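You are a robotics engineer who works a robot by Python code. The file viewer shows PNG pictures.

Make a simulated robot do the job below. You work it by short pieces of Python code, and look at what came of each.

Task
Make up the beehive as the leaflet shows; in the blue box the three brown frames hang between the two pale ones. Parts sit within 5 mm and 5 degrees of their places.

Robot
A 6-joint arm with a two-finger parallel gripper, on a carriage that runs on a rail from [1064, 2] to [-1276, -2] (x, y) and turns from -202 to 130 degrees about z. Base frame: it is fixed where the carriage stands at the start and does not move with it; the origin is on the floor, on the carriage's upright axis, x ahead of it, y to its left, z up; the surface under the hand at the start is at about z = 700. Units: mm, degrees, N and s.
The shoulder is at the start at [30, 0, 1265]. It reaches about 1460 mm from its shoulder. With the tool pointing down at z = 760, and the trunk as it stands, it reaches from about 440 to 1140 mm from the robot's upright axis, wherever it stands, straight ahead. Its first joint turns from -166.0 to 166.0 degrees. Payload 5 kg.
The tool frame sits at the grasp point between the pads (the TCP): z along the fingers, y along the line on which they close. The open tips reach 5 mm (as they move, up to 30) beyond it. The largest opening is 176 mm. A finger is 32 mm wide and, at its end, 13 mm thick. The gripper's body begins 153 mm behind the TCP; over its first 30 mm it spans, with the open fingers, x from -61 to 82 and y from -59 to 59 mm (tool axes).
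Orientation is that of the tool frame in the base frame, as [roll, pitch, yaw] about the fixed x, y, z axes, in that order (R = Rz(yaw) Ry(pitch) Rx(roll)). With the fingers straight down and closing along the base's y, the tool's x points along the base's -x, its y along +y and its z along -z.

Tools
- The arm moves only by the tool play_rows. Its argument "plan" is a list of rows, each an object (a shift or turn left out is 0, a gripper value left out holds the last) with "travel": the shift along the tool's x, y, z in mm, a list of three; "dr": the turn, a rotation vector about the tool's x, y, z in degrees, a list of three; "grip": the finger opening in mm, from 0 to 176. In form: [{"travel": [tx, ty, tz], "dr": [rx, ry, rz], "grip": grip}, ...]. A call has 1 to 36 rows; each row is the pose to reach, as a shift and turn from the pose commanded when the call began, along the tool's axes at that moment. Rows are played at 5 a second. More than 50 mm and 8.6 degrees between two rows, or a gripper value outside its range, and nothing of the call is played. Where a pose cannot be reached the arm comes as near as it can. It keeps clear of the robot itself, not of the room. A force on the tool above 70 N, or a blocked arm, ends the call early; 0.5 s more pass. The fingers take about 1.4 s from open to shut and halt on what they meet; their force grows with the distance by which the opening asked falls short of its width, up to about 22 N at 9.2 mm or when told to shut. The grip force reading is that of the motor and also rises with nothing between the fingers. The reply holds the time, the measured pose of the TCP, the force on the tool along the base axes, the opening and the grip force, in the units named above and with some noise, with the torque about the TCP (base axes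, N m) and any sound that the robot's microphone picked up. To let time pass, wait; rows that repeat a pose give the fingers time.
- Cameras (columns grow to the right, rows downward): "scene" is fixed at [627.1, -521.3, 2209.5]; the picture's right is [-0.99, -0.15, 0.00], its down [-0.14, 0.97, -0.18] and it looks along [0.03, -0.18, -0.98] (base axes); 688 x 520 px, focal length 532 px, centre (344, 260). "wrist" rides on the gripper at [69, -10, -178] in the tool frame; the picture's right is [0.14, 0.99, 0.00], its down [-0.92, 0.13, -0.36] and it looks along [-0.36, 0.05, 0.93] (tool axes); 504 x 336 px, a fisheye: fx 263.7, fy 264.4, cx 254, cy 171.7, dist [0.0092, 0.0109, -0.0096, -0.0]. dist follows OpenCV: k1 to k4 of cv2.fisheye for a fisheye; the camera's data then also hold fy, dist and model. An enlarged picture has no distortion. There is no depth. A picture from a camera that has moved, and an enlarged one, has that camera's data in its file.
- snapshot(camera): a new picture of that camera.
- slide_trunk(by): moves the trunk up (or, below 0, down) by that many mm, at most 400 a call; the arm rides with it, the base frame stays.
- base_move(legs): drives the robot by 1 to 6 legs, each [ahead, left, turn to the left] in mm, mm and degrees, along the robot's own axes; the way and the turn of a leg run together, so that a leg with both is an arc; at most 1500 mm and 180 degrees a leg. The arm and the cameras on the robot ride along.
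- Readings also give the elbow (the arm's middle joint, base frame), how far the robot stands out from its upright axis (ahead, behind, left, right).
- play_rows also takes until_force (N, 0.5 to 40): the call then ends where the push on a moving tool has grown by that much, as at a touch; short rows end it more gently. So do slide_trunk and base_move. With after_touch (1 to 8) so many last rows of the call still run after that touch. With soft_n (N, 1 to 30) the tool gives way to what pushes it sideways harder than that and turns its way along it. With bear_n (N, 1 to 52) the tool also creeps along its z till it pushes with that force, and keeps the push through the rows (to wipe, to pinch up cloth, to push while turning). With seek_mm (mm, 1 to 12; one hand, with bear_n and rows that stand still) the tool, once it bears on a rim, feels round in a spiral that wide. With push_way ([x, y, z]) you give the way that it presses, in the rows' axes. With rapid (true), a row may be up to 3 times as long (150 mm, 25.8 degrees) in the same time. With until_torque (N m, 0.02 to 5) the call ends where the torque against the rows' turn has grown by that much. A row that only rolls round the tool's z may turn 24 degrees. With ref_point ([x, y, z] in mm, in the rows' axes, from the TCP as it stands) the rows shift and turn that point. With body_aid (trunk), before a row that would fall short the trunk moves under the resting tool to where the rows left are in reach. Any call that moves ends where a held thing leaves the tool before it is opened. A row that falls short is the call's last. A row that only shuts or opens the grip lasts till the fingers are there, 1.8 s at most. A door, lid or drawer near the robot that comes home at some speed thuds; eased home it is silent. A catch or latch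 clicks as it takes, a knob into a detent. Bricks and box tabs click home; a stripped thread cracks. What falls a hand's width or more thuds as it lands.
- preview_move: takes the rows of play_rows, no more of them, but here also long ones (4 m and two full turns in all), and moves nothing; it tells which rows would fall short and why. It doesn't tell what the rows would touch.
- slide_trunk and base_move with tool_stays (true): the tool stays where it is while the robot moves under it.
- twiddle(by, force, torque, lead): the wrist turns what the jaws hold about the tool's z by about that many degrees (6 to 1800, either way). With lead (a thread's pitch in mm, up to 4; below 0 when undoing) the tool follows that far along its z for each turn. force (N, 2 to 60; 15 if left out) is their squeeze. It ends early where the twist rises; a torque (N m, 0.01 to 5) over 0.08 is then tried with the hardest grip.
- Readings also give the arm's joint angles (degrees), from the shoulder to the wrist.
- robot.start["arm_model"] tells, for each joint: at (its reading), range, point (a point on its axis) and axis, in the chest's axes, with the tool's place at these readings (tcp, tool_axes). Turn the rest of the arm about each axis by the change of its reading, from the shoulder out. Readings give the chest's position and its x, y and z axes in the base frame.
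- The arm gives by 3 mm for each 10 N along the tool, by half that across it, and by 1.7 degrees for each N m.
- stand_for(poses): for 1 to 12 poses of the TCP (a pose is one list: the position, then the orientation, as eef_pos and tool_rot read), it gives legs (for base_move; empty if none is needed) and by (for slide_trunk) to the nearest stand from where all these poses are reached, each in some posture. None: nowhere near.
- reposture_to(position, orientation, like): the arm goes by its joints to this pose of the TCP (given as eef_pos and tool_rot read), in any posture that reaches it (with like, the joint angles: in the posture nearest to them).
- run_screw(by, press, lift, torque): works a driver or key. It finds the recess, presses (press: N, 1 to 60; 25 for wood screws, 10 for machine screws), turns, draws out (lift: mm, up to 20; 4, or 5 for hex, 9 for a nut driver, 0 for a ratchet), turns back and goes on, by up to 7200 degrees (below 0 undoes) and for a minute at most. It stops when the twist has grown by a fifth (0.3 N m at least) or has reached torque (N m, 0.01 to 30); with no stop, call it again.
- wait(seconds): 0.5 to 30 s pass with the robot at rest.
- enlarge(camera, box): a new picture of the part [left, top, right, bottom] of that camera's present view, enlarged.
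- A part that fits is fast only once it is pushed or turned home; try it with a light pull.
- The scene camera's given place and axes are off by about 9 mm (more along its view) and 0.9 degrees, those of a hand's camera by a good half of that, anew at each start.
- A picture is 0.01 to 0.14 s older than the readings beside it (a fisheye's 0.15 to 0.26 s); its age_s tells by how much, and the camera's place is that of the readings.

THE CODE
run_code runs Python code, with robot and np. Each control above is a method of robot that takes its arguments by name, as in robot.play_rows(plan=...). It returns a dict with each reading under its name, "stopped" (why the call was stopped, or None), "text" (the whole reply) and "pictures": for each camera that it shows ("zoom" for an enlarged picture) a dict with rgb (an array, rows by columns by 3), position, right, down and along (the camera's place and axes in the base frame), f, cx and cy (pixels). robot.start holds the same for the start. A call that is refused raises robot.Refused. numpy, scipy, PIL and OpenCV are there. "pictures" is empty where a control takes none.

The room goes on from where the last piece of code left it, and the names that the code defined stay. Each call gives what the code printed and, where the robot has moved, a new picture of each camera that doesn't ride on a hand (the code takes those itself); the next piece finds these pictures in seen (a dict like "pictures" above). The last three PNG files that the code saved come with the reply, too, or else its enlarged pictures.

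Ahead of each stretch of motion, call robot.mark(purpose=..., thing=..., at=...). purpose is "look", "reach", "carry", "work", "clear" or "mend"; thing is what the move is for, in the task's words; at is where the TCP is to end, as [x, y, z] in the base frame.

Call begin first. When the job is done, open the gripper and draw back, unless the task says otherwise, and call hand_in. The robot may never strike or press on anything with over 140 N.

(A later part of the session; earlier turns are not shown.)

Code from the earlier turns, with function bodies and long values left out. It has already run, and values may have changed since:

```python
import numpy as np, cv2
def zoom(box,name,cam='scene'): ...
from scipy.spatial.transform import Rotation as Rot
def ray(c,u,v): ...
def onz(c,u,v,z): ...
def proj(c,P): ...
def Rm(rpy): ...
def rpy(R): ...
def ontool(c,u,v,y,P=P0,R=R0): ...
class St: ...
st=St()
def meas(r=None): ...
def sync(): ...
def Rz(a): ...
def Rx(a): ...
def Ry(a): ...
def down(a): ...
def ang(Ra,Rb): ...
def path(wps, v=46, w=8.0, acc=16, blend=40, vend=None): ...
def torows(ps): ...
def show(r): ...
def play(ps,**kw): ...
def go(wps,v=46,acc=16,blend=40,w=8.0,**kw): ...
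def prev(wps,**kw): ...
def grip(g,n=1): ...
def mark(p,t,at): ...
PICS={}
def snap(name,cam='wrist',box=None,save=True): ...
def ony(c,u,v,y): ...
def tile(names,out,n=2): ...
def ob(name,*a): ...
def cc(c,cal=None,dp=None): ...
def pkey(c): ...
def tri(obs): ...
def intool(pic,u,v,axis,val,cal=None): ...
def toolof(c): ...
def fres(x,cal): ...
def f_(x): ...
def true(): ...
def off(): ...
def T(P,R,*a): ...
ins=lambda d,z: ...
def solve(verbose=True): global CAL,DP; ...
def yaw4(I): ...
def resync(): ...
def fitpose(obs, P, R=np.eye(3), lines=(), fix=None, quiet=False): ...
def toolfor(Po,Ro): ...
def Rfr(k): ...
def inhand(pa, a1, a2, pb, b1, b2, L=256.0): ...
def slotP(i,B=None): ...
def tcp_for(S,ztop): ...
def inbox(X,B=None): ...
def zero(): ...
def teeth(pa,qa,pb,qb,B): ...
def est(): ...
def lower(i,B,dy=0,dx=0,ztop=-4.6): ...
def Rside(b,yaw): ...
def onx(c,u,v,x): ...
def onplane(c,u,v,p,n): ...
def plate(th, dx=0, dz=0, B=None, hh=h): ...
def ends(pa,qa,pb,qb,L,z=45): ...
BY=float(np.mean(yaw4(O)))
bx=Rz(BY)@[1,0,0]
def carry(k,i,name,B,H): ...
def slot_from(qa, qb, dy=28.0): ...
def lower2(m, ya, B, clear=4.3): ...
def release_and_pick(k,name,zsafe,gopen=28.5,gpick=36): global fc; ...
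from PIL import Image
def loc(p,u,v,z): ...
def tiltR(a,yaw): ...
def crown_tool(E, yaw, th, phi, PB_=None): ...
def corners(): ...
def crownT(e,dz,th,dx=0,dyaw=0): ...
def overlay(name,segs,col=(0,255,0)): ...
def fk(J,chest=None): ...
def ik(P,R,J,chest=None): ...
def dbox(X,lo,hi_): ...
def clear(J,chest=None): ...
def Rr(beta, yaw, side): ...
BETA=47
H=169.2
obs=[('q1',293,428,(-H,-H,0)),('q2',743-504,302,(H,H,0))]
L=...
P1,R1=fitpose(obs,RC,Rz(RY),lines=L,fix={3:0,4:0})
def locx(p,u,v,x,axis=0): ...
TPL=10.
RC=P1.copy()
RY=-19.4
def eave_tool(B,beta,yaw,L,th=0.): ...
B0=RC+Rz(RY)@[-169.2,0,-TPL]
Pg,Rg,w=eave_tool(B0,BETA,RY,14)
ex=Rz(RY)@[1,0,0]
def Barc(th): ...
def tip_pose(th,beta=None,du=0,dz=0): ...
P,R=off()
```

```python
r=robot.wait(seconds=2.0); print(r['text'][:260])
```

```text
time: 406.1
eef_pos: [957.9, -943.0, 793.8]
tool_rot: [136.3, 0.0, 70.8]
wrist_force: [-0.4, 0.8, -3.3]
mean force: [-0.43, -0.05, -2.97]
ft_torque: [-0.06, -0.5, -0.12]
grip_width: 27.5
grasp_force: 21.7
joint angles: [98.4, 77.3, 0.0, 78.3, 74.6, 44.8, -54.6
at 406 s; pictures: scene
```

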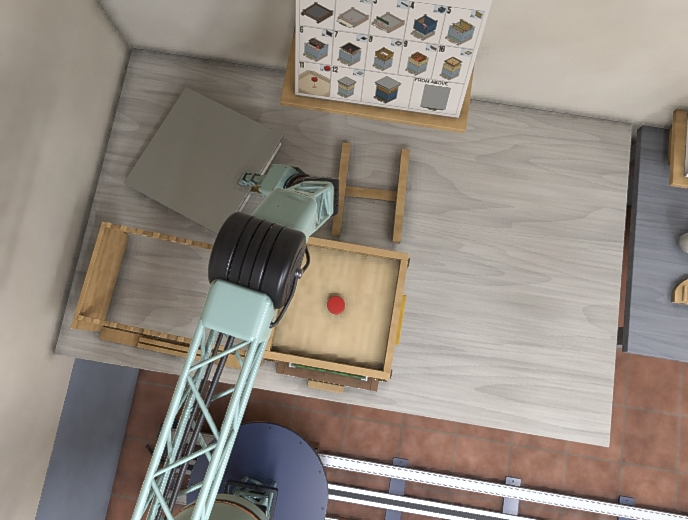

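```python
wps=[tip_pose(t) for t in (11,17,23,29,35,41)]+[tip_pose(47,48,-1),tip_pose(53,53,-2),tip_pose(59,59,-3),tip_pose(65,65,-4),tip_pose(71,71,-6)]
prev(wps,v=24,acc=6,blend=15)
r=go(wps,v=24,acc=6,blend=15)
P,R=off()
snap('q4',box=[205,115,295,205],save=False); snap('q3',box=[220,0,300,80],save=False); snap('q1',box=[180,215,270,305],save=False); tile(['q4','q3','q1'],'a.png',3); snap('p_w')
```

```text
every row is in reach
t 410.5 stop: None | P [ 1196.8 -1026.   1044.5] rpy [161.3, 0.1, 70.7] | F [-0.1, -1.3, -5.9] T [0.05, 0.14, 0.06] | g 11.0 21.6
   meas-cmd [2.4 1.3 1.7] [0.  0.3 0.1] J [77.1, 63.9, 0.0, 60.8, 21.7, 47.4, 18.0]
   > joints allow a turn about the tool's z of: [150.0, -190.0]
true [ 1194.  -1027.2  1043. ] [161.4  -0.1  70.6] cmd-true [ 0.4 -0.1 -0.2] [-0.2 -0.4 -0. ]
at 410 s; pictures: scene, a.png, p_w.png
```

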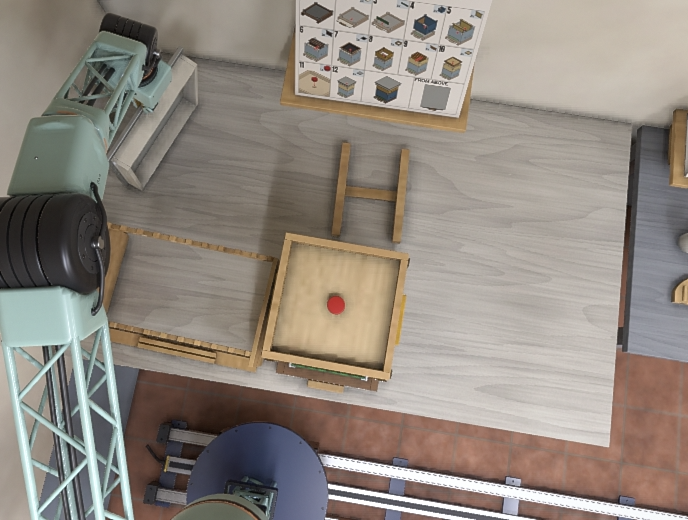

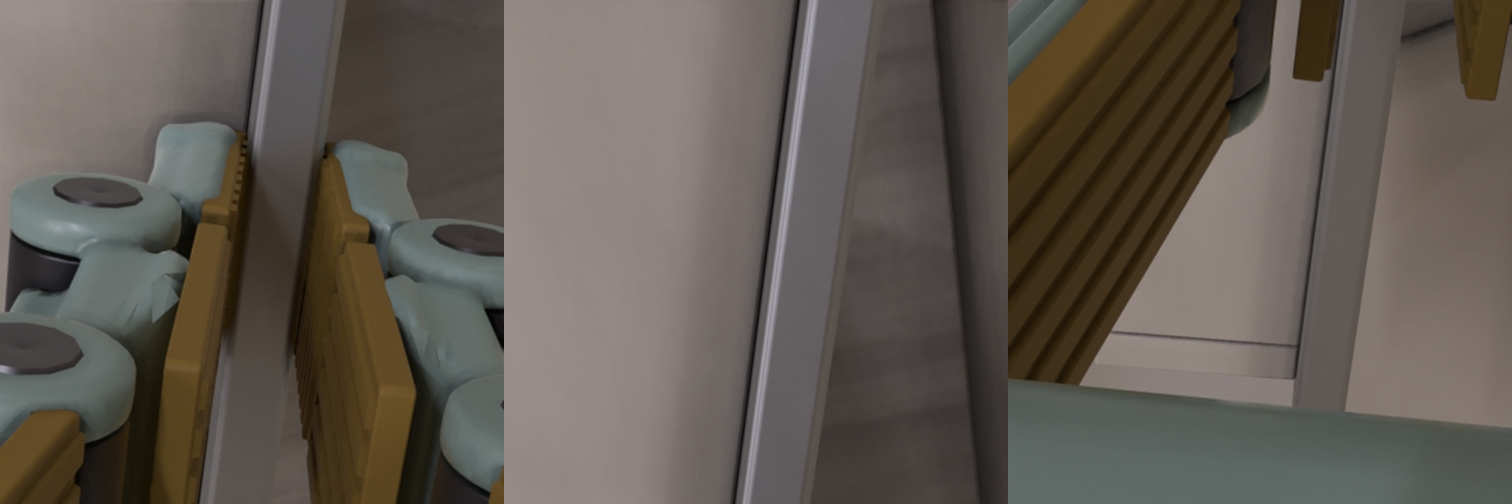

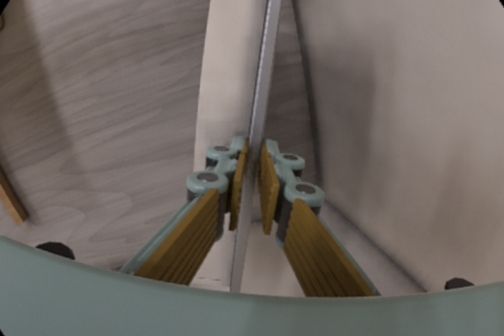

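```python
r=robot.wait(seconds=1.5); print(r['text'][:260])
snap('q2',box=[180,0,250,70],save=False); snap('q5',box=[170,100,240,170],save=False); snap('q6',box=[175,250,235,310],save=False)
snap('s1','scene',box=[160,40,220,115],save=False); snap('s2','scene',box=[100,140,160,200],save=False)
tile(['q2','q5','q6'],'a.png',3); tile(['s1','s2'],'b.png')
```

```text
time: 412.0
eef_pos: [1196.7, -1025.8, 1044.7]
tool_rot: [161.3, 0.0, 70.7]
wrist_force: [0.2, 1.1, -6.2]
mean force: [0.26, 0.16, -6.69]
ft_torque: [0.06, 0.18, 0.19]
grip_width: 11.0
grasp_force: 21.5
joint angles: [77.2, 64.0, 0.0, 60.7, 21.7, 47.5, 17.9]
e
at 412 s; pictures: scene, a.png, b.png
```

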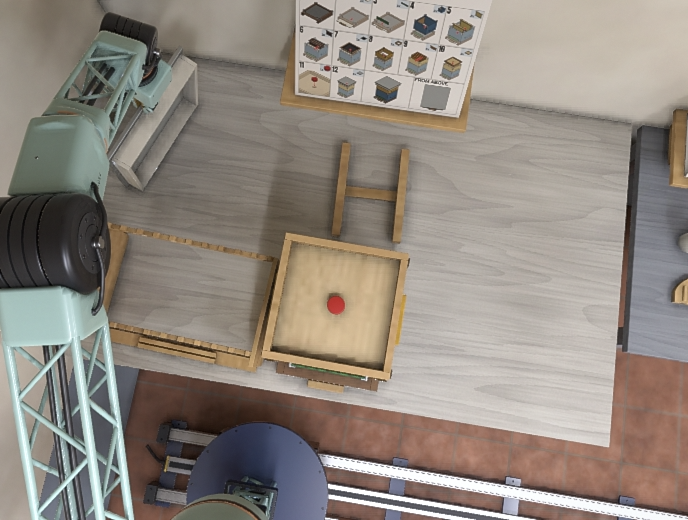

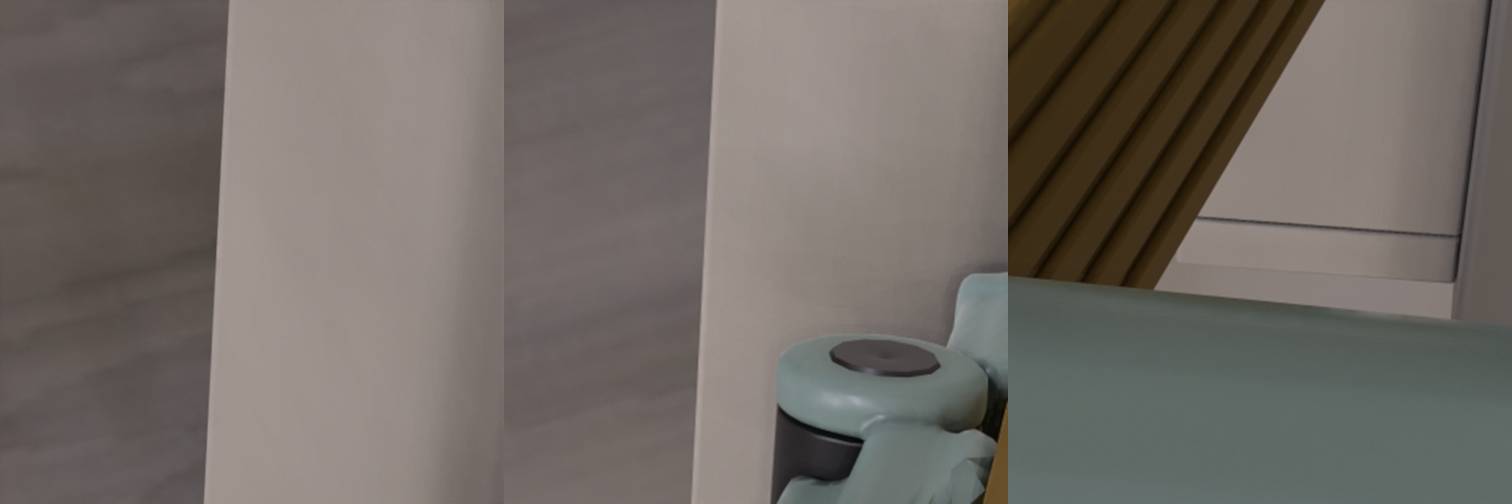

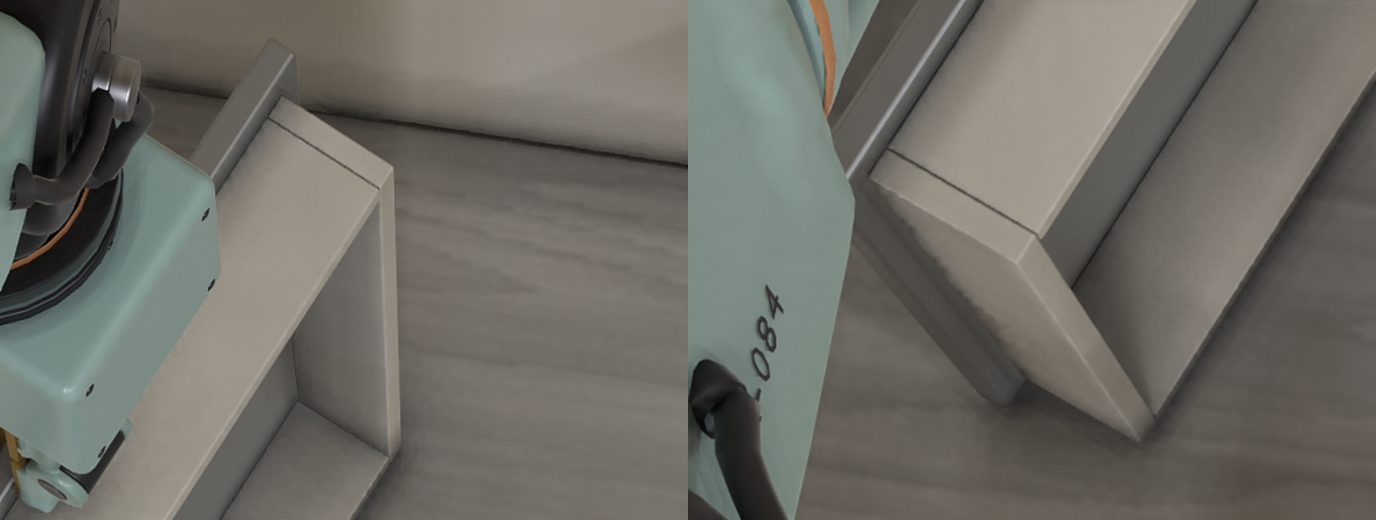

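```python
S=158.; 
def Rroof(th,yaw): return Rz(yaw)@Ry(th)
ow=[('q6',1178-1008,262,(-S,-S,-55))]
Lw=[('q2',230,0,(-S,-S,-55),(-S,S,-55)),('q2',204,503,(-S,-S,-55),(-S,S,-55)),('q5',717-504,0,(-S,-S,-55),(-S,S,-55)),('q5',693-504,503,(-S,-S,-55),(-S,S,-55)),
 ('q6',1200-1008,216,(-S,-148,-55),(-S,-148,-10)),('q6',1458-1008,236,(-S,-148,-55),(-S,-148,-10)),('q6',1450-1008,283,(-S,-S,-55),(-S,-S,-10)),
 ('q3',800-504,0,(-S,-S,-10),(-S,S,-10)),('q3',735-504,503,(-S,-S,-10),(-S,S,-10)),('q3',884-504,0,(-H,-H,0),(-H,H,0)),('q3',810-504,503,(-H,-H,0),(-H,H,0)),('q1',1404-1008,0,(-H,-H,0),(-H,H,0)),('q1',1346-1008,410,(-H,-H,0),(-H,H,0)),('q1',1293-1008,405,(-H,-H,-10),(-H,H,-10))]
os_=[('s1',393,166,(-S,-S,-55)),('s1',401,452,(S,-S,-55)),('s2',1018-688,263,(-S,S,-55)),('s2',1139-688,443,(S,S,-55)),('s1',294,53,(-H,-H,-10)),('s2',1006-688,406,(H,H,-10))]
g0=np.array([1250,-1046,870.]); Pt,Rt=toolof(PICS['q6'])
for o,l in [(ow,Lw),(os_,[]),(ow+os_,Lw)]:
    P1,R1=fitpose(o,g0,Rroof(71,RY),lines=l)
    print(' B in tool',Rt.T@(P1+R1@[-H,0,-10]-Pt),'rot',Rot.from_matrix(R1@Rroof(71,RY).T).as_rotvec(degrees=True)@Rz(RY),'foot',P1+R1@[S,-S,-55],P1+R1@[S,S,-55])
print('tips',[intool('q4',*q,0,16) for q in [(246,133),(329,143)]])
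```

```text
fit [ 1250.9 -1048.    863.5] [  1.4  73.1 -17.9] res [0.1] [-0.1  0.  -0.  -0.1  0.1  0.  -0.1  0.5  0.6 -0.3 -0.4 -0.  -0.6  1. ]
 B in tool [-3.9 -5.5 20.6] rot [0.4 2.1 0.2] foot [ 1192.9 -1193.9   695.3] [1296.9 -895.5  697.4]
fit [ 1253.9 -1049.    860.1] [  0.5  73.5 -18.9] res [0.2 1.9 1.2 0.6 1.  0.6] []
 B in tool [-3.  -2.7 24.8] rot [0.1 2.5 0.1] foot [ 1194.5 -1195.2   692.6] [1299.  -897.   693.4]
fit [ 1251.2 -1047.    864.8] [  0.1  73.1 -19.2] res [0.2 1.6 2.5 0.7 0.9 2.1 0.9] [ 0.1  0.2  0.1 -0.   0.1  0.1  0.1  0.8  0.9 -0.  -0.1  0.4 -0.   1.5]
 B in tool [-1.7 -5.2 19.4] rot [0.  2.1 0.1] foot [ 1192.7 -1193.7   697.5] [1297.1 -895.5  697.7]
tips [array([16. , -5.9, 25.6]), array([16. ,  6.7, 26.1])]
at 412 s; pictures: none, as the robot has not moved
```

```python
zero(); p=st.P.copy(); R73=Rr(73,RY,1); zt=R73[:,2]
mark('work','roof',p+8*zt)
piv=p+22*st.R[:,2]; p73=piv-22*zt
r=go([(p73+2.5*zt,R73,0)],v=3,acc=3)
r=play([(st.P.copy(),R73,9.5)]*2)
r=go([(p73+13*zt,R73,9.5)],v=1.6,acc=3,until_force=11)
P,R=off()
snap('q4',box=[205,115,295,205],save=False); snap('q6',box=[175,250,235,310],save=False); snap('q3',box=[220,0,300,80],save=False); tile(['q4','q3','q6'],'a.png',3)
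```

```text
t 413.2 stop: None | P [ 1197.1 -1025.6  1044.2] rpy [162.7, 0.0, 70.9] | F [-0.5, 1.5, 2.3] T [0.07, -0.1, 0.0] | g 10.9 22.0
   meas-cmd [1.3 2.2 3.5] [-0.1 -0.3  0.3] J [76.7, 64.3, 0.0, 59.6, 19.7, 48.4, 19.9]
   > joints allow a turn about the tool's z of: [150.0, -190.0]
t 414.9 stop: None | P [ 1195.9 -1026.1  1046.5] rpy [162.8, 0.0, 70.8] | F [-0.3, 0.4, -1.6] T [-0.02, 0.01, 0.08] | g 11.1 2.5
   meas-cmd [0.1 1.7 5.8] [-0.1 -0.2  0.2] J [76.7, 64.2, 0.0, 59.4, 19.4, 48.8, 20.1]
   > mean force: [0.25, 0.27, -2.69]
   > joints allow a turn about the tool's z of: [150.0, -190.0]
t 415.9 stop: stopped in row 3: the force on the tool changed by as much as was asked; the commanded pose now lies on the row's line, as far along as the tool got | P [ 1196.1 -1026.2  1046.3] rpy [162.8, 0.1, 70.8] | F [-0.3, 0.1, -2.6] T [0.06, 0.0, 0.02] | g 11.1 3.2
   meas-cmd [0.3 1.6 5.6] [-0.2 -0.2  0.2] J [76.7, 64.1, 0.0, 59.6, 19.4, 48.6, 20.1]
   > joints allow a turn about the tool's z of: [150.0, -190.0]
   > stopped in row 3: the force on the tool changed by as much as was asked; the commanded pose now lies on the row's line, as far along as the tool got
true [ 1197.5 -1025.6  1048.4] [162.8   0.   70.8] cmd-true [-1.4 -0.6 -2.1] [-0.1 -0.   0. ]
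at 416 s; pictures: scene, a.png
```

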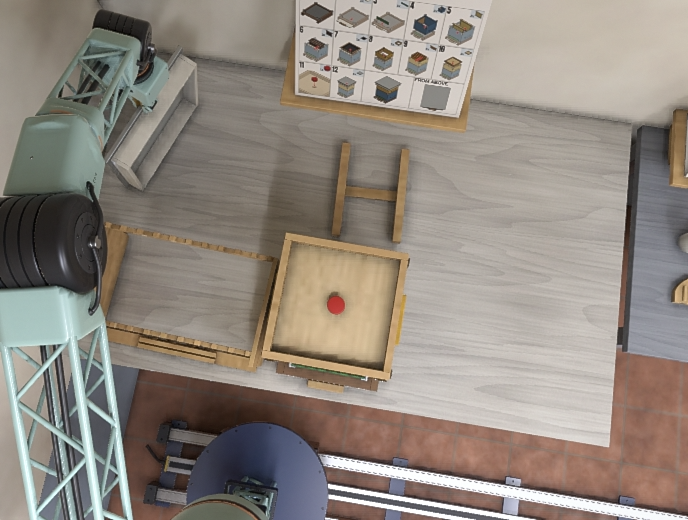

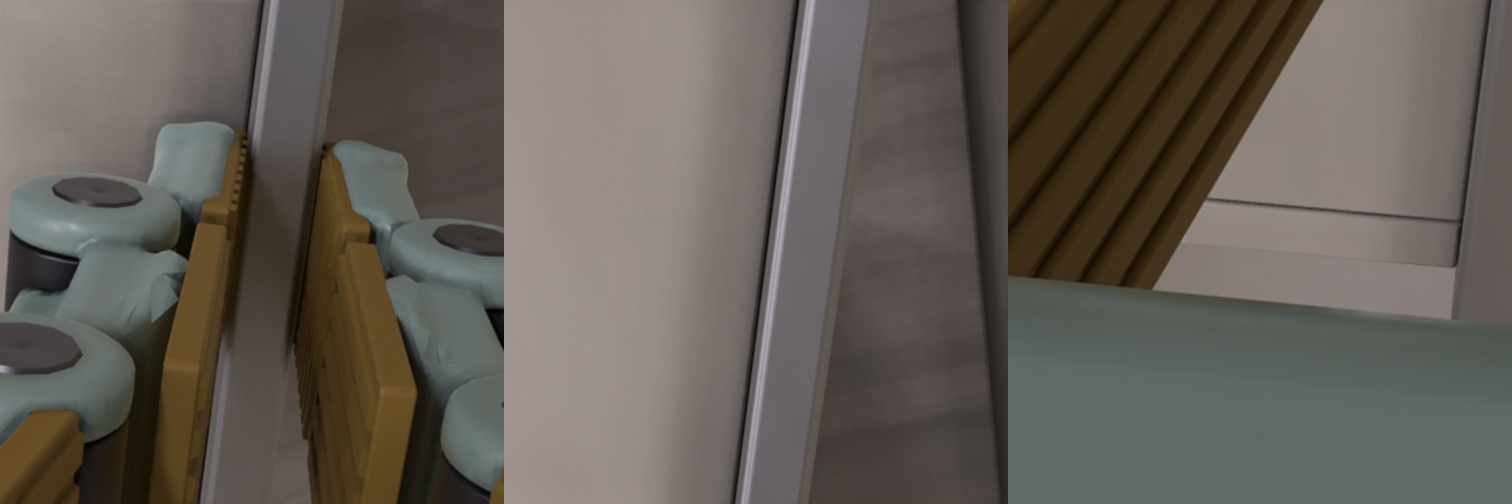

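```python
p=st.P.copy(); Rn=st.R.copy(); zt=Rn[:,2]
rows=[(p+d*zt,Rn,g) for d,g in [(1.5,9.5),(3,9.5),(4.2,14.5),(5.4,14.5),(6.6,14.5),(7.6,14.5),(8.5,14.5),(8.5,14.5),(8.5,14.5)]]
r=play(rows)
P,R=off()
snap('q4b',box=[205,115,295,205],save=False); snap('q6b',box=[175,250,235,310],save=False); tile(['q4','q4b','q6','q6b'],'a.png',2)
```

```text
t 417.7 stop: None | P [ 1197.3 -1025.5  1043.5] rpy [163.2, -0.1, 70.9] | F [-1.7, 2.4, 14.6] T [0.03, 0.13, 0.03] | g 14.4 0.2
   meas-cmd [-1.2  1.5  5.3] [0.3 0.3 0.1] J [76.6, 64.6, 0.0, 59.0, 19.0, 49.1, 20.6]
   > mean force: [-1.78, 2.34, 15.1]
   > joints allow a turn about the tool's z of: [150.0, -190.0]
true [ 1197.  -1026.4  1044.9] [163.3  -0.1  70.8] cmd-true [ 1.5 -0.7 -6.8] [-0.3 -0.4 -0. ]
at 418 s; pictures: scene, a.png
```

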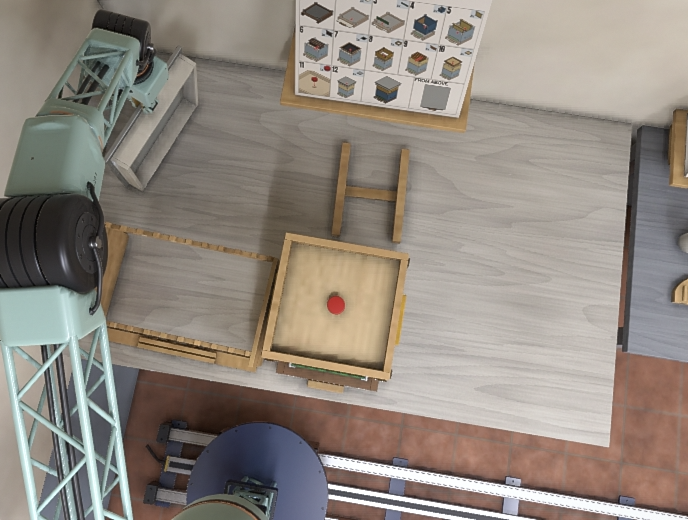

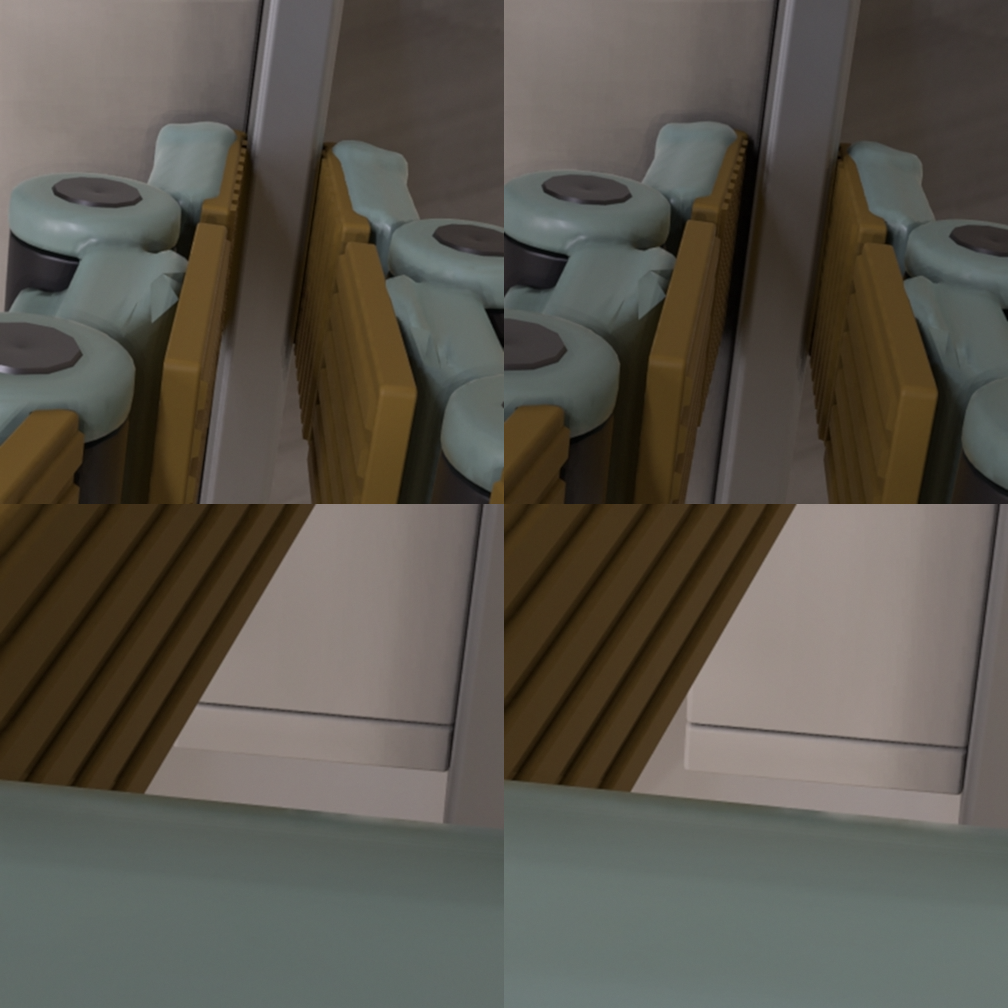

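```python
grip(0)
mark('carry','roof',[480,-624,1052])
Pm,Rm_=meas(); Q0=Pm+22*Rm_[:,2]; print(Q0)
def atQ(Q,th,yaw): R_=Rr(th,yaw,1); return np.array(Q,float)-22*R_[:,2],R_,0
wps=[atQ(Q0+[0,0,dz]+ex*du,th,RY) for th,dz,du in [(73.5,2,0),(75.5,7,1),(78,13,2),(81,19,2),(84,28,0)]]
r=go(wps,v=9,acc=3,blend=5)
P,R=off()
r=robot.wait(seconds=1.0); print(r['text'][:230])
snap('q4c',box=[205,115,295,205],save=False); snap('q6c',box=[175,250,235,310],save=False); tile(['q4b','q4c','q6b','q6c'],'a.png',2)
```

```text
t 418.8 stop: None | P [ 1198.6 -1025.5  1043.8] rpy [163.2, 0.0, 70.9] | F [-0.7, 2.5, 14.5] T [0.05, 0.03, 0.01] | g 10.9 19.7
   meas-cmd [0.1 1.5 5.6] [0.2 0.3 0.1] J [76.5, 64.5, 0.0, 59.0, 19.0, 49.0, 20.6]
   > mean force: [-1.64, 2.25, 14.89]
   > joints allow a turn about the tool's z of: [150.0, -190.0]
[ 1204.6 -1027.6  1022.7]
t 421.3 stop: None | P [ 1202.  -1027.   1068.4] rpy [174.2, -0.2, 70.3] | F [0.2, -1.3, -12.9] T [-0.17, 0.09, -0.02] | g 10.9 20.0
   meas-cmd [-0.4 -0.2 -4.2] [ 0.3  0.1 -0.3] J [73.5, 66.7, 0.0, 48.6, 5.5, 61.7, 33.1]
   > joints allow a turn about the tool's z of: [140.0, -200.0]
true [ 1201.1 -1028.1  1069.4] [174.3  -0.2  70.4] cmd-true [1.3 1.3 3.2] [-0.3 -0.2  0.2]
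time: 422.3
eef_pos: [1201.2, -1026.2, 1069.6]
tool_rot: [174.1, 0.1, 70.4]
wrist_force: [-0.1, -0.8, -12.3]
mean force: [0.02, 0.07, -10.0]
ft_torque: [-0.22, 0.06, 0.01]
grip_width: 10.9
grasp_force: 20.1
joint angles: [73.4, 66
at 422 s; pictures: scene, a.png
```

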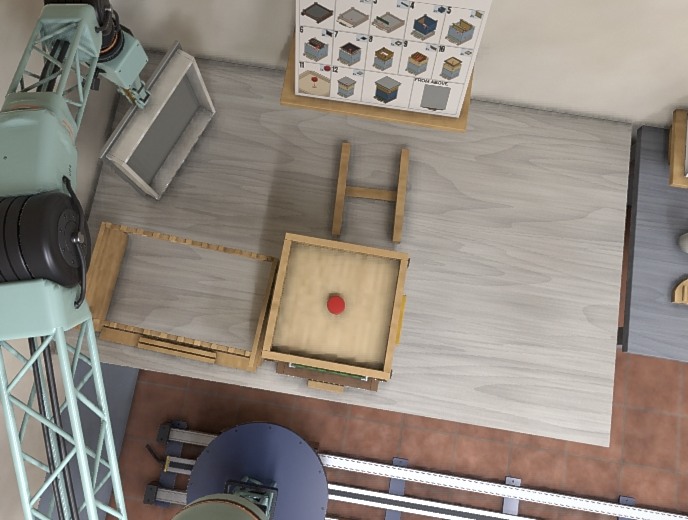

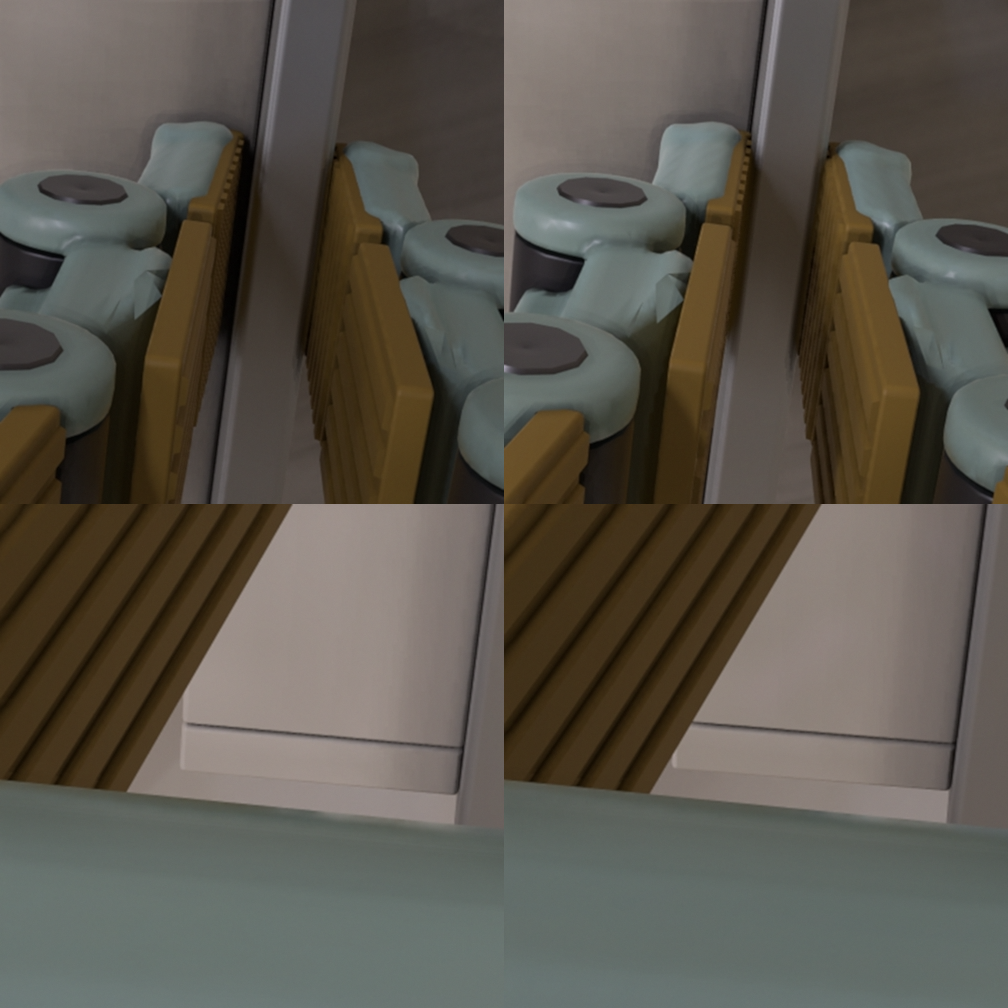

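```python
for i in range(3):
    r=robot.wait(seconds=0.8); print(r['time'],r['eef_pos'],r['wrist_force'],r.get('mean force'),r['ft_torque'],r['grip_width'],r['grasp_force'])
snap('q6d',box=[175,250,235,310],save=False); tile(['q6c','q6d'],'a.png',2)
snap('s1','scene',box=[95,35,225,205])
```

```text
423.1 [1202.4, -1026.0, 1069.0] [0.4, -0.3, -11.1] [0.15, -0.06, -9.28] [-0.08, 0.05, -0.01] 10.9 20.1
423.9 [1203.2, -1025.6, 1070.3] [0.0, 0.6, -6.9] [0.08, -0.03, -10.01] [0.31, 0.07, 0.03] 10.9 19.7
424.7 [1203.5, -1026.2, 1070.4] [0.4, 0.5, -9.4] [-0.27, 0.0, -10.36] [-0.02, 0.07, -0.01] 10.9 19.7
at 425 s; pictures: scene, a.png, s1.png
```

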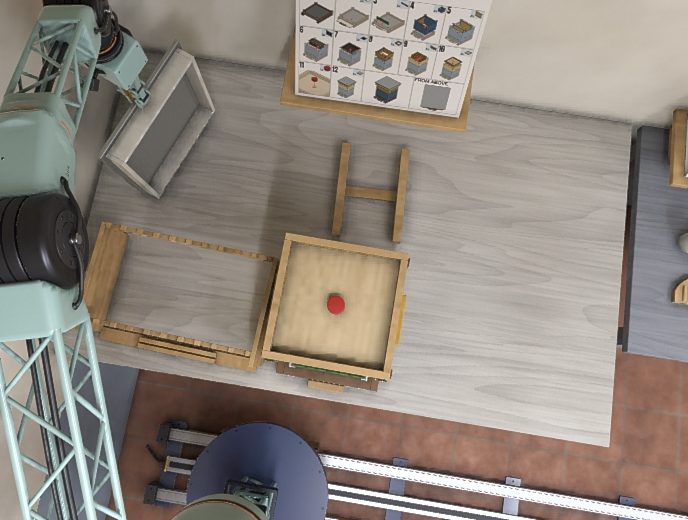

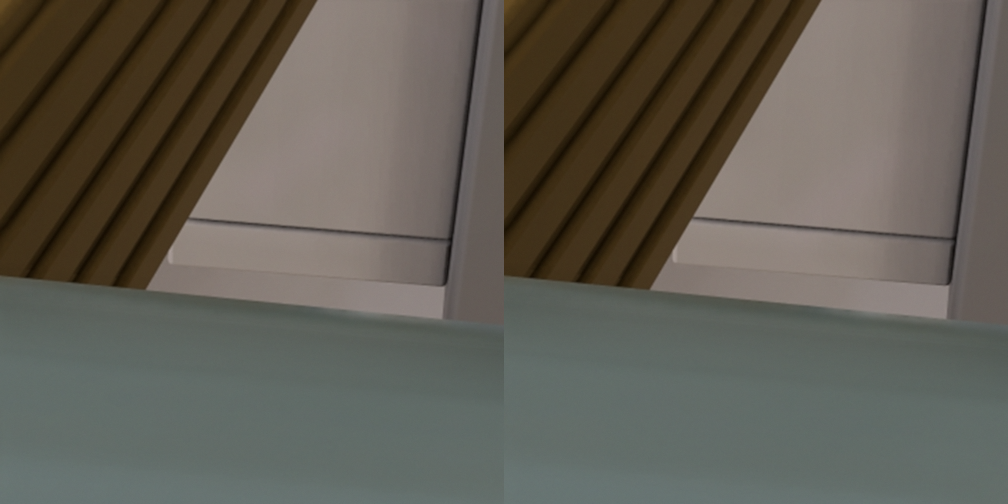

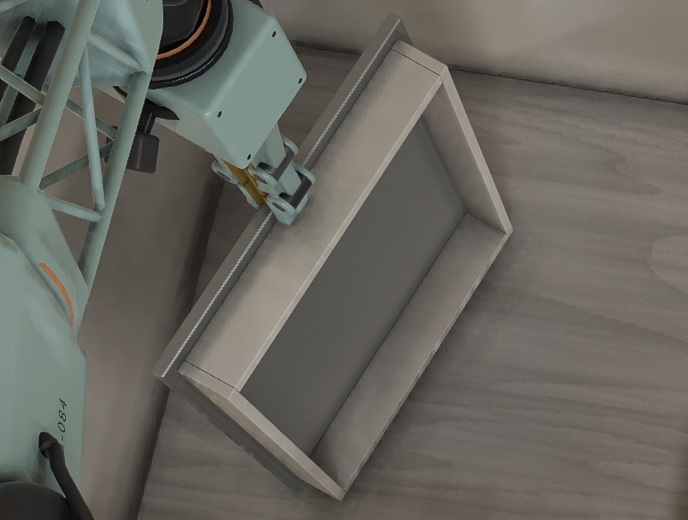

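```python
snap('s1','scene',box=[165,35,205,75],save=False); snap('s2','scene',box=[190,90,230,130],save=False); snap('s3','scene',box=[95,140,135,180],save=False); snap('s4','scene',box=[130,165,170,205],save=False)
tile(['s1','s2','s3','s4'],'b.png')
snap('q2',box=[180,0,250,70],save=False); snap('q5',box=[170,100,240,170],save=False); snap('q6',box=[175,250,235,310],save=False); snap('q3',box=[220,0,300,80],save=False); tile(['q2','q5','q6','q3'],'a.png')
```

```text
at 425 s; pictures: b.png, a.png
```

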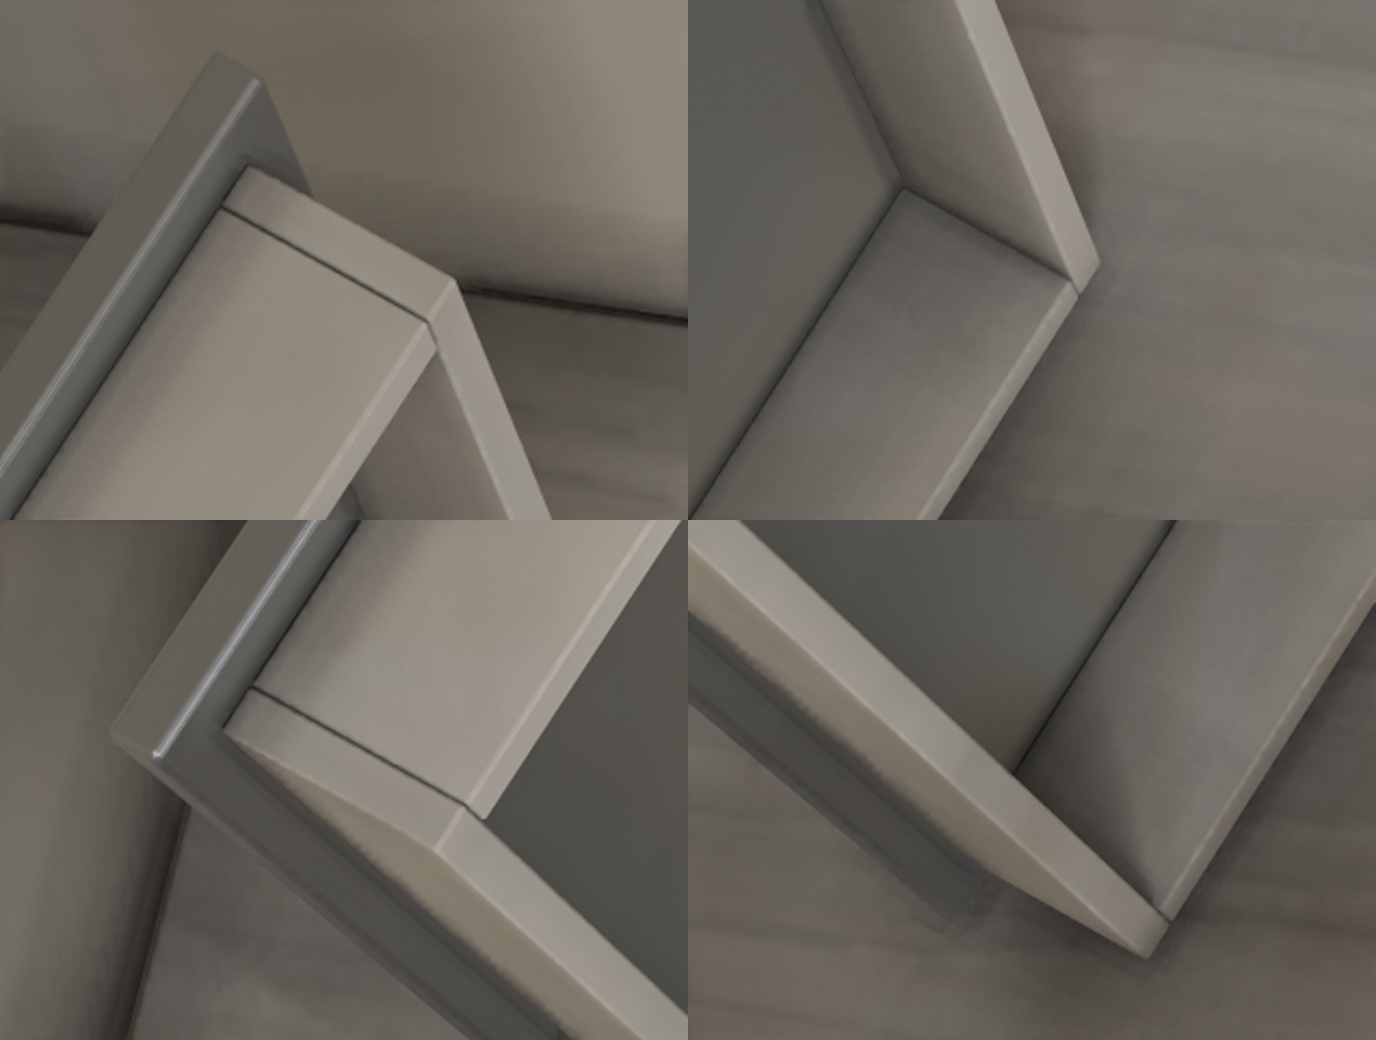

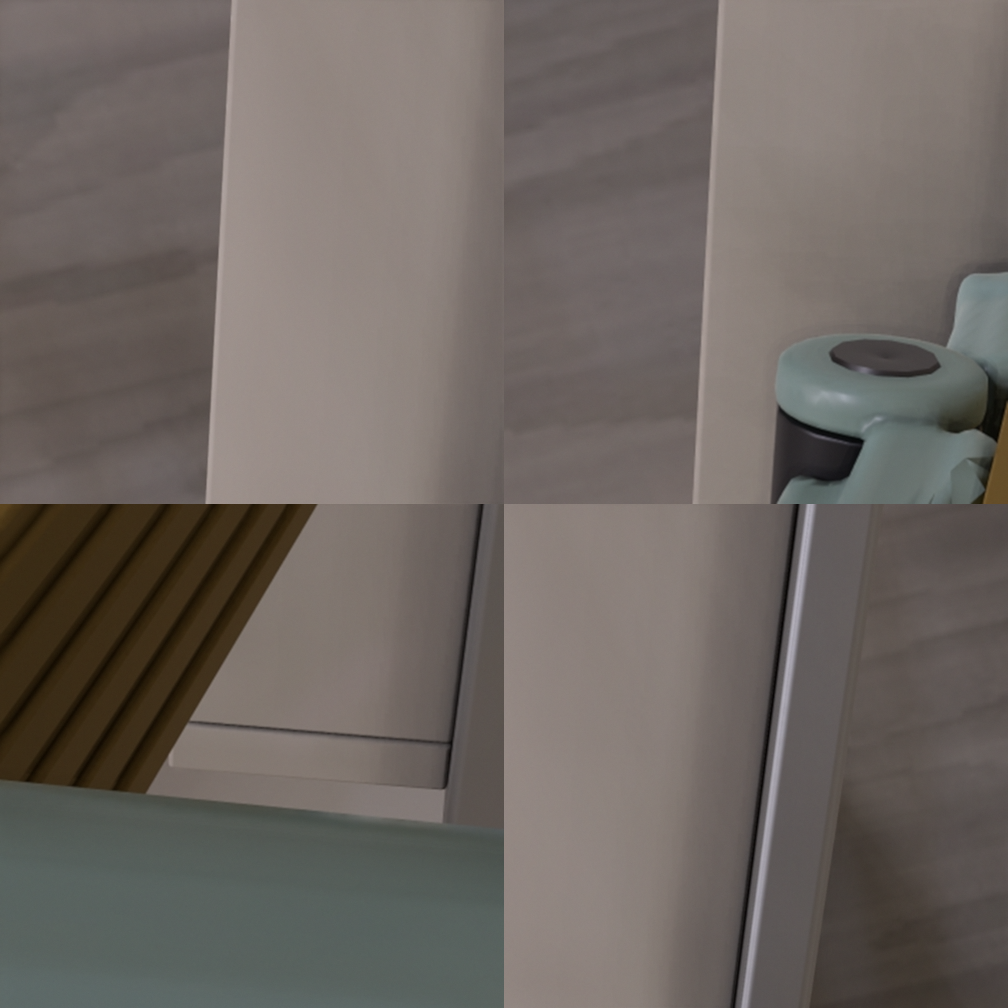

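```python
I_=148.
ow=[('q6',169,263,(-S,-S,-55)),('q6',444,286,(-S,-S,-10))]
Lw=[('q2',232,0,(-S,-S,-55),(-S,S,-55)),('q2',206,503,(-S,-S,-55),(-S,S,-55)),('q5',719-504,0,(-S,-S,-55),(-S,S,-55)),('q5',694-504,503,(-S,-S,-55),(-S,S,-55)),
 ('q6',190,218,(-S,-148,-55),(-S,-148,-10)),('q6',450,239,(-S,-148,-55),(-S,-148,-10)),('q3',798-504,0,(-S,-S,-10),(-S,S,-10)),('q3',733-504,503,(-S,-S,-10),(-S,S,-10))]
os_=[('s1',456,280,(-S,-S,-55)),('s1',247,165,(-S,-S,-10)),('s1',439,348,(-I_,-I_,-55)),('s1',218,52,(-H,-H,0)),('s2',1101-688,262,(S,-S,-55)),('s2',1071-688,281,(I_,-I_,-55)),('s2',904-688,187,(I_,-I_,-10)),
 ('s3',436,853-520,(-S,S,-55)),('s3',485,819-520,(-I_,I_,-55)),('s3',224,731-520,(-S,S,-10)),('s3',109,732-520,(-H,H,0)),('s4',1149-688,960-520,(S,S,-55)),('s4',1159-688,908-520,(I_,I_,-55))]
Pt,Rt=toolof(PICS['q6'])
for o,l in [(os_,[]),(ow+os_,Lw)]:
    P1,R1=fitpose(o,np.array([1220,-1035,890.]),Rroof(84,RY),lines=l)
    print(' B in tool',Rt.T@(P1+R1@[-H,0,-10]-Pt),'rot',Rot.from_matrix(Rt.T@R1@(Rr(0,0,1))).as_rotvec(degrees=True))
print(Rr(0,0,1))
```

```text
fit [ 1223.3 -1038.6   879.6] [ -4.9  85.4 -24.6] res [0.1 0.5 0.4 0.6 0.3 0.3 0.7 0.5 0.5 1.  0.4 0.2 0.7] []
 B in tool [-2.7 -3.8 22.7] rot [ 1.4 -0.3  0.1]
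fit [ 1222.1 -1037.4   882.6] [ -4.4  85.3 -24. ] res [0.4 0.3 0.5 0.9 0.4 0.1 0.2 0.3 0.9 0.3 0.8 0.9 0.4 0.5 1.1] [ 0.2  0.1  0.1 -0.2 -0.1 -0.   0.4  0.4]
 B in tool [-2.1 -5.3 19.6] rot [ 1.3 -0.2  0. ]
[[0. 0. 1.]
 [1. 0. 0.]
 [0. 1. 0.]]
at 425 s; pictures: none, as the robot has not moved
```

```python
hR=Rt.T@R1; hP=np.array([-1.8,-5.3,18.8])
CT=np.array([666.0,-624.4,1050.4]); E_=CT+140*bx; ez=np.array([0,0,1.])
def B_edge(th,s): t=np.radians(th); return E_+(317.2-s)*(-np.cos(t)*bx+np.sin(t)*ez)
def B_wall(th,X,Z=-151.8): t=np.radians(th); return E_+bx*(X-317.2*np.cos(t)+45*np.sin(t))+ez*(Z+317.2*np.sin(t)+45*np.cos(t))
def roofT(B,th,yaw=BY): return (*toolfor(B,Rroof(th,yaw)),0)
J=np.array(st.r['joint angles'])
B1=P1+R1@[-H,0,-10]; print(B1)
wps=[roofT(B1+[-8,4,45],85,RY),roofT([1130,-985,1215],85,-17),roofT([1000,-860,1245],85,-8),roofT([895,-660,1240],84.5,BY),roofT(B_wall(83.5,52)+[0,0,8],83.5),roofT(B_wall(82.5,24),82.5)]
for w_ in wps+[roofT(B_wall(t,3),t) for t in (82,77,72)]+[roofT(B_edge(t,s),t) for t,s in [(60,145),(48,145),(38,135),(30,110),(23,80),(17,45),(14,24),(10,14),(8,12.5)]]+[(toolfor(B_edge(0,8),Rroof(8,BY))[0],toolfor(B_edge(0,8),Rroof(8,BY))[1])]:
    J,e=ik(w_[0],w_[1],J); print(np.round(w_[0]),np.round(J),clear(J))
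prev(wps,v=26,acc=4,blend=45); print(len(path(wps,v=26,acc=4,blend=45)))
```

```text
[ 1200.1 -1028.4  1050.4]
[ 1196. -1024.  1115.] [74. 64.  0. 49.  6. 63. 32.] (563, 494)
[1134. -984. 1234.] [77. 53.  0. 58.  6. 65. 27.] (622, 500)
[1003. -859. 1264.] [84. 39.  0. 85.  8. 55. 10.] (573, 413)
[ 898. -658. 1259.] [ 91.  25.   0. 114.  10.  42.  -9.] (542, 365)
[ 869. -625. 1246.] [ 94.  24.   0. 118.  12.  39. -14.] (526, 347)
[ 836. -624. 1238.] [ 98.  25.   0. 118.  14.  39. -19.] (517, 337)
[ 812. -624. 1238.] [100.  25.   0. 117.  14.  40. -21.] (517, 336)
[ 782. -624. 1237.] [105.  27.   0. 116.  20.  43. -31.] (510, 333)
[ 753. -624. 1234.] [110.  28.   0. 114.  25.  47. -39.] (498, 325)
[ 715. -623. 1218.] [118.  34.   0. 111.  33.  56. -52.] (453, 296)
[ 682. -623. 1196.] [124.  41.   0. 106.  38.  66. -60.] (393, 255)
[ 651. -623. 1178.] [128.  47.   0. 101.  41.  76. -64.] (354, 218)
[ 613. -622. 1168.] [131.  53.   0.  95.  41.  85. -66.] (341, 193)
[ 572. -622. 1155.] [134.  59.   0.  88.  42.  93. -67.] (343, 182)
[ 529. -621. 1140.] [137.  64.   0.  80.  42. 101. -66.] (359, 187)
[ 504. -621. 1131.] [138.  67.   0.  76.  43. 105. -66.] (371, 197)
[ 490. -621. 1111.] [139.  71.   0.  72.  44. 109. -65.] (367, 196)
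[ 486. -621. 1100.] [139.  73.   0.  70.  44. 111. -65.] (360, 194)
[ 479. -621. 1058.] [139.  77.   0.  67.  44. 111. -66.] (346, 191)
every row is in reach
32
at 425 s; pictures: scene
```

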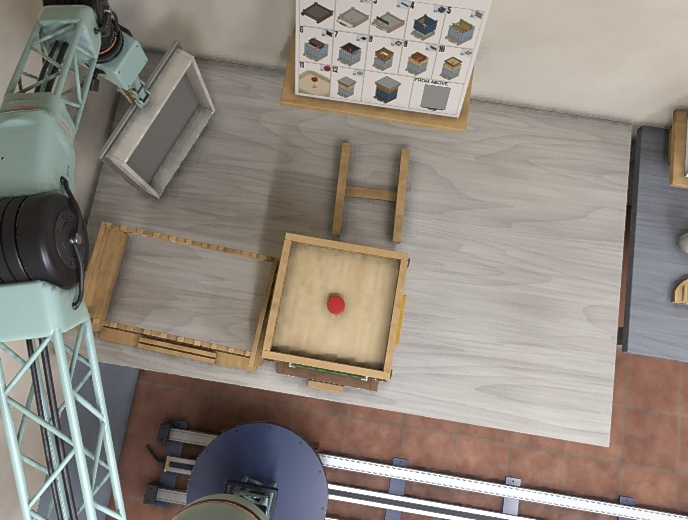

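```python
r=go(wps,v=26,acc=4,blend=45)
P,R=off(); print('B',P+R@hP, B_wall(82.5,24))
snap('p_w'); snap('hv','scene',box=[200,200,425,395])
```

```text
t 431.5 stop: None | P [ 837.  -623.9 1238.6] rpy [171.5, 0.2, 89.3] | F [0.0, 1.6, -9.1] T [0.02, 0.13, -0.03] | g 11.2 20.3
   meas-cmd [1.4 0.5 0.2] [-0.4  0.3 -0.1] J [97.8, 24.7, 0.0, 118.3, 13.7, 38.9, -18.5]
   > joints allow a turn about the tool's z of: [190.0, -150.0]
true [ 836.9 -624.1 1239.6] [171.4   0.   89.3] cmd-true [-1.4 -0.3 -1.3] [ 0.2 -0.2  0.1]
B [ 834.5 -625.9 1220.2] [ 833.2 -626.1 1219. ]
at 431 s; pictures: scene, p_w.png, hv.png
```

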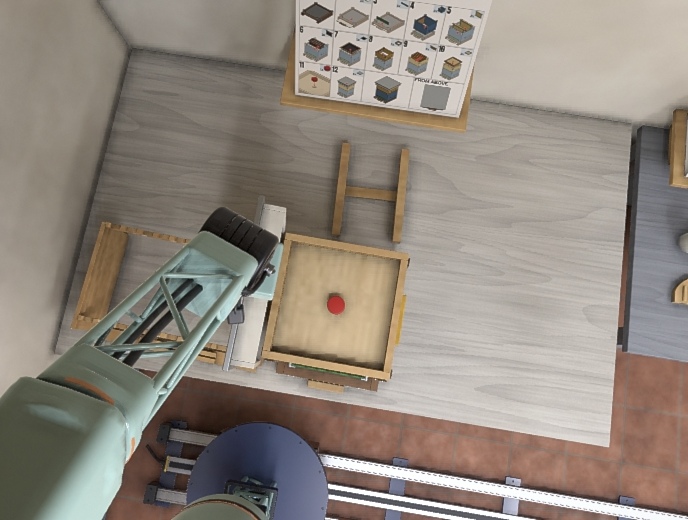

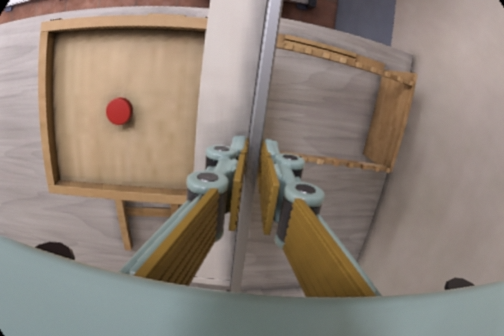

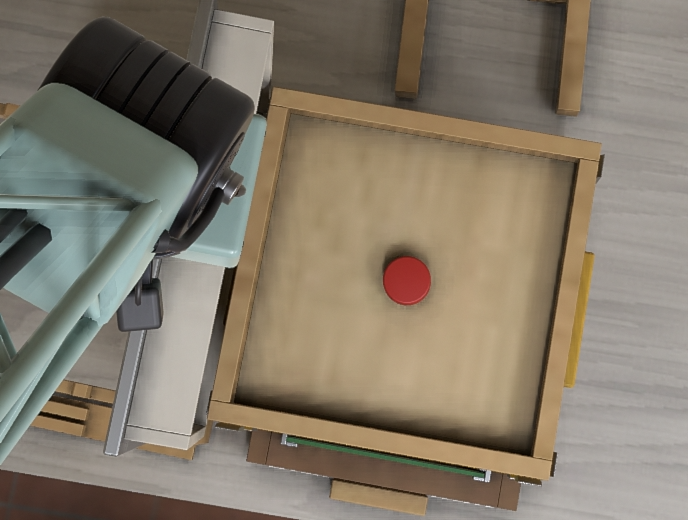

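```python
snap('s1','scene',box=[250,192,310,252],save=False); snap('s2','scene',box=[218,325,278,385],save=False)
a=[Image.fromarray(PICS[n]['rgb']) for n in ('s1','s2')]; print(a[0].size)
tile(['s1','s2'],'b.png')
snap('q2',box=[180,0,250,70],save=False); snap('q5',box=[170,100,240,170],save=False); snap('q6',box=[175,250,235,310],save=False); snap('q3',box=[20,0,80,60],save=False); snap('q4',box=[25,160,85,220],save=False); snap('q1',box=[150,165,210,225],save=False); tile(['q2','q5','q6','q3','q4','q1'],'a.png',3)
```

```text
(688, 520)
at 431 s; pictures: b.png, a.png
```

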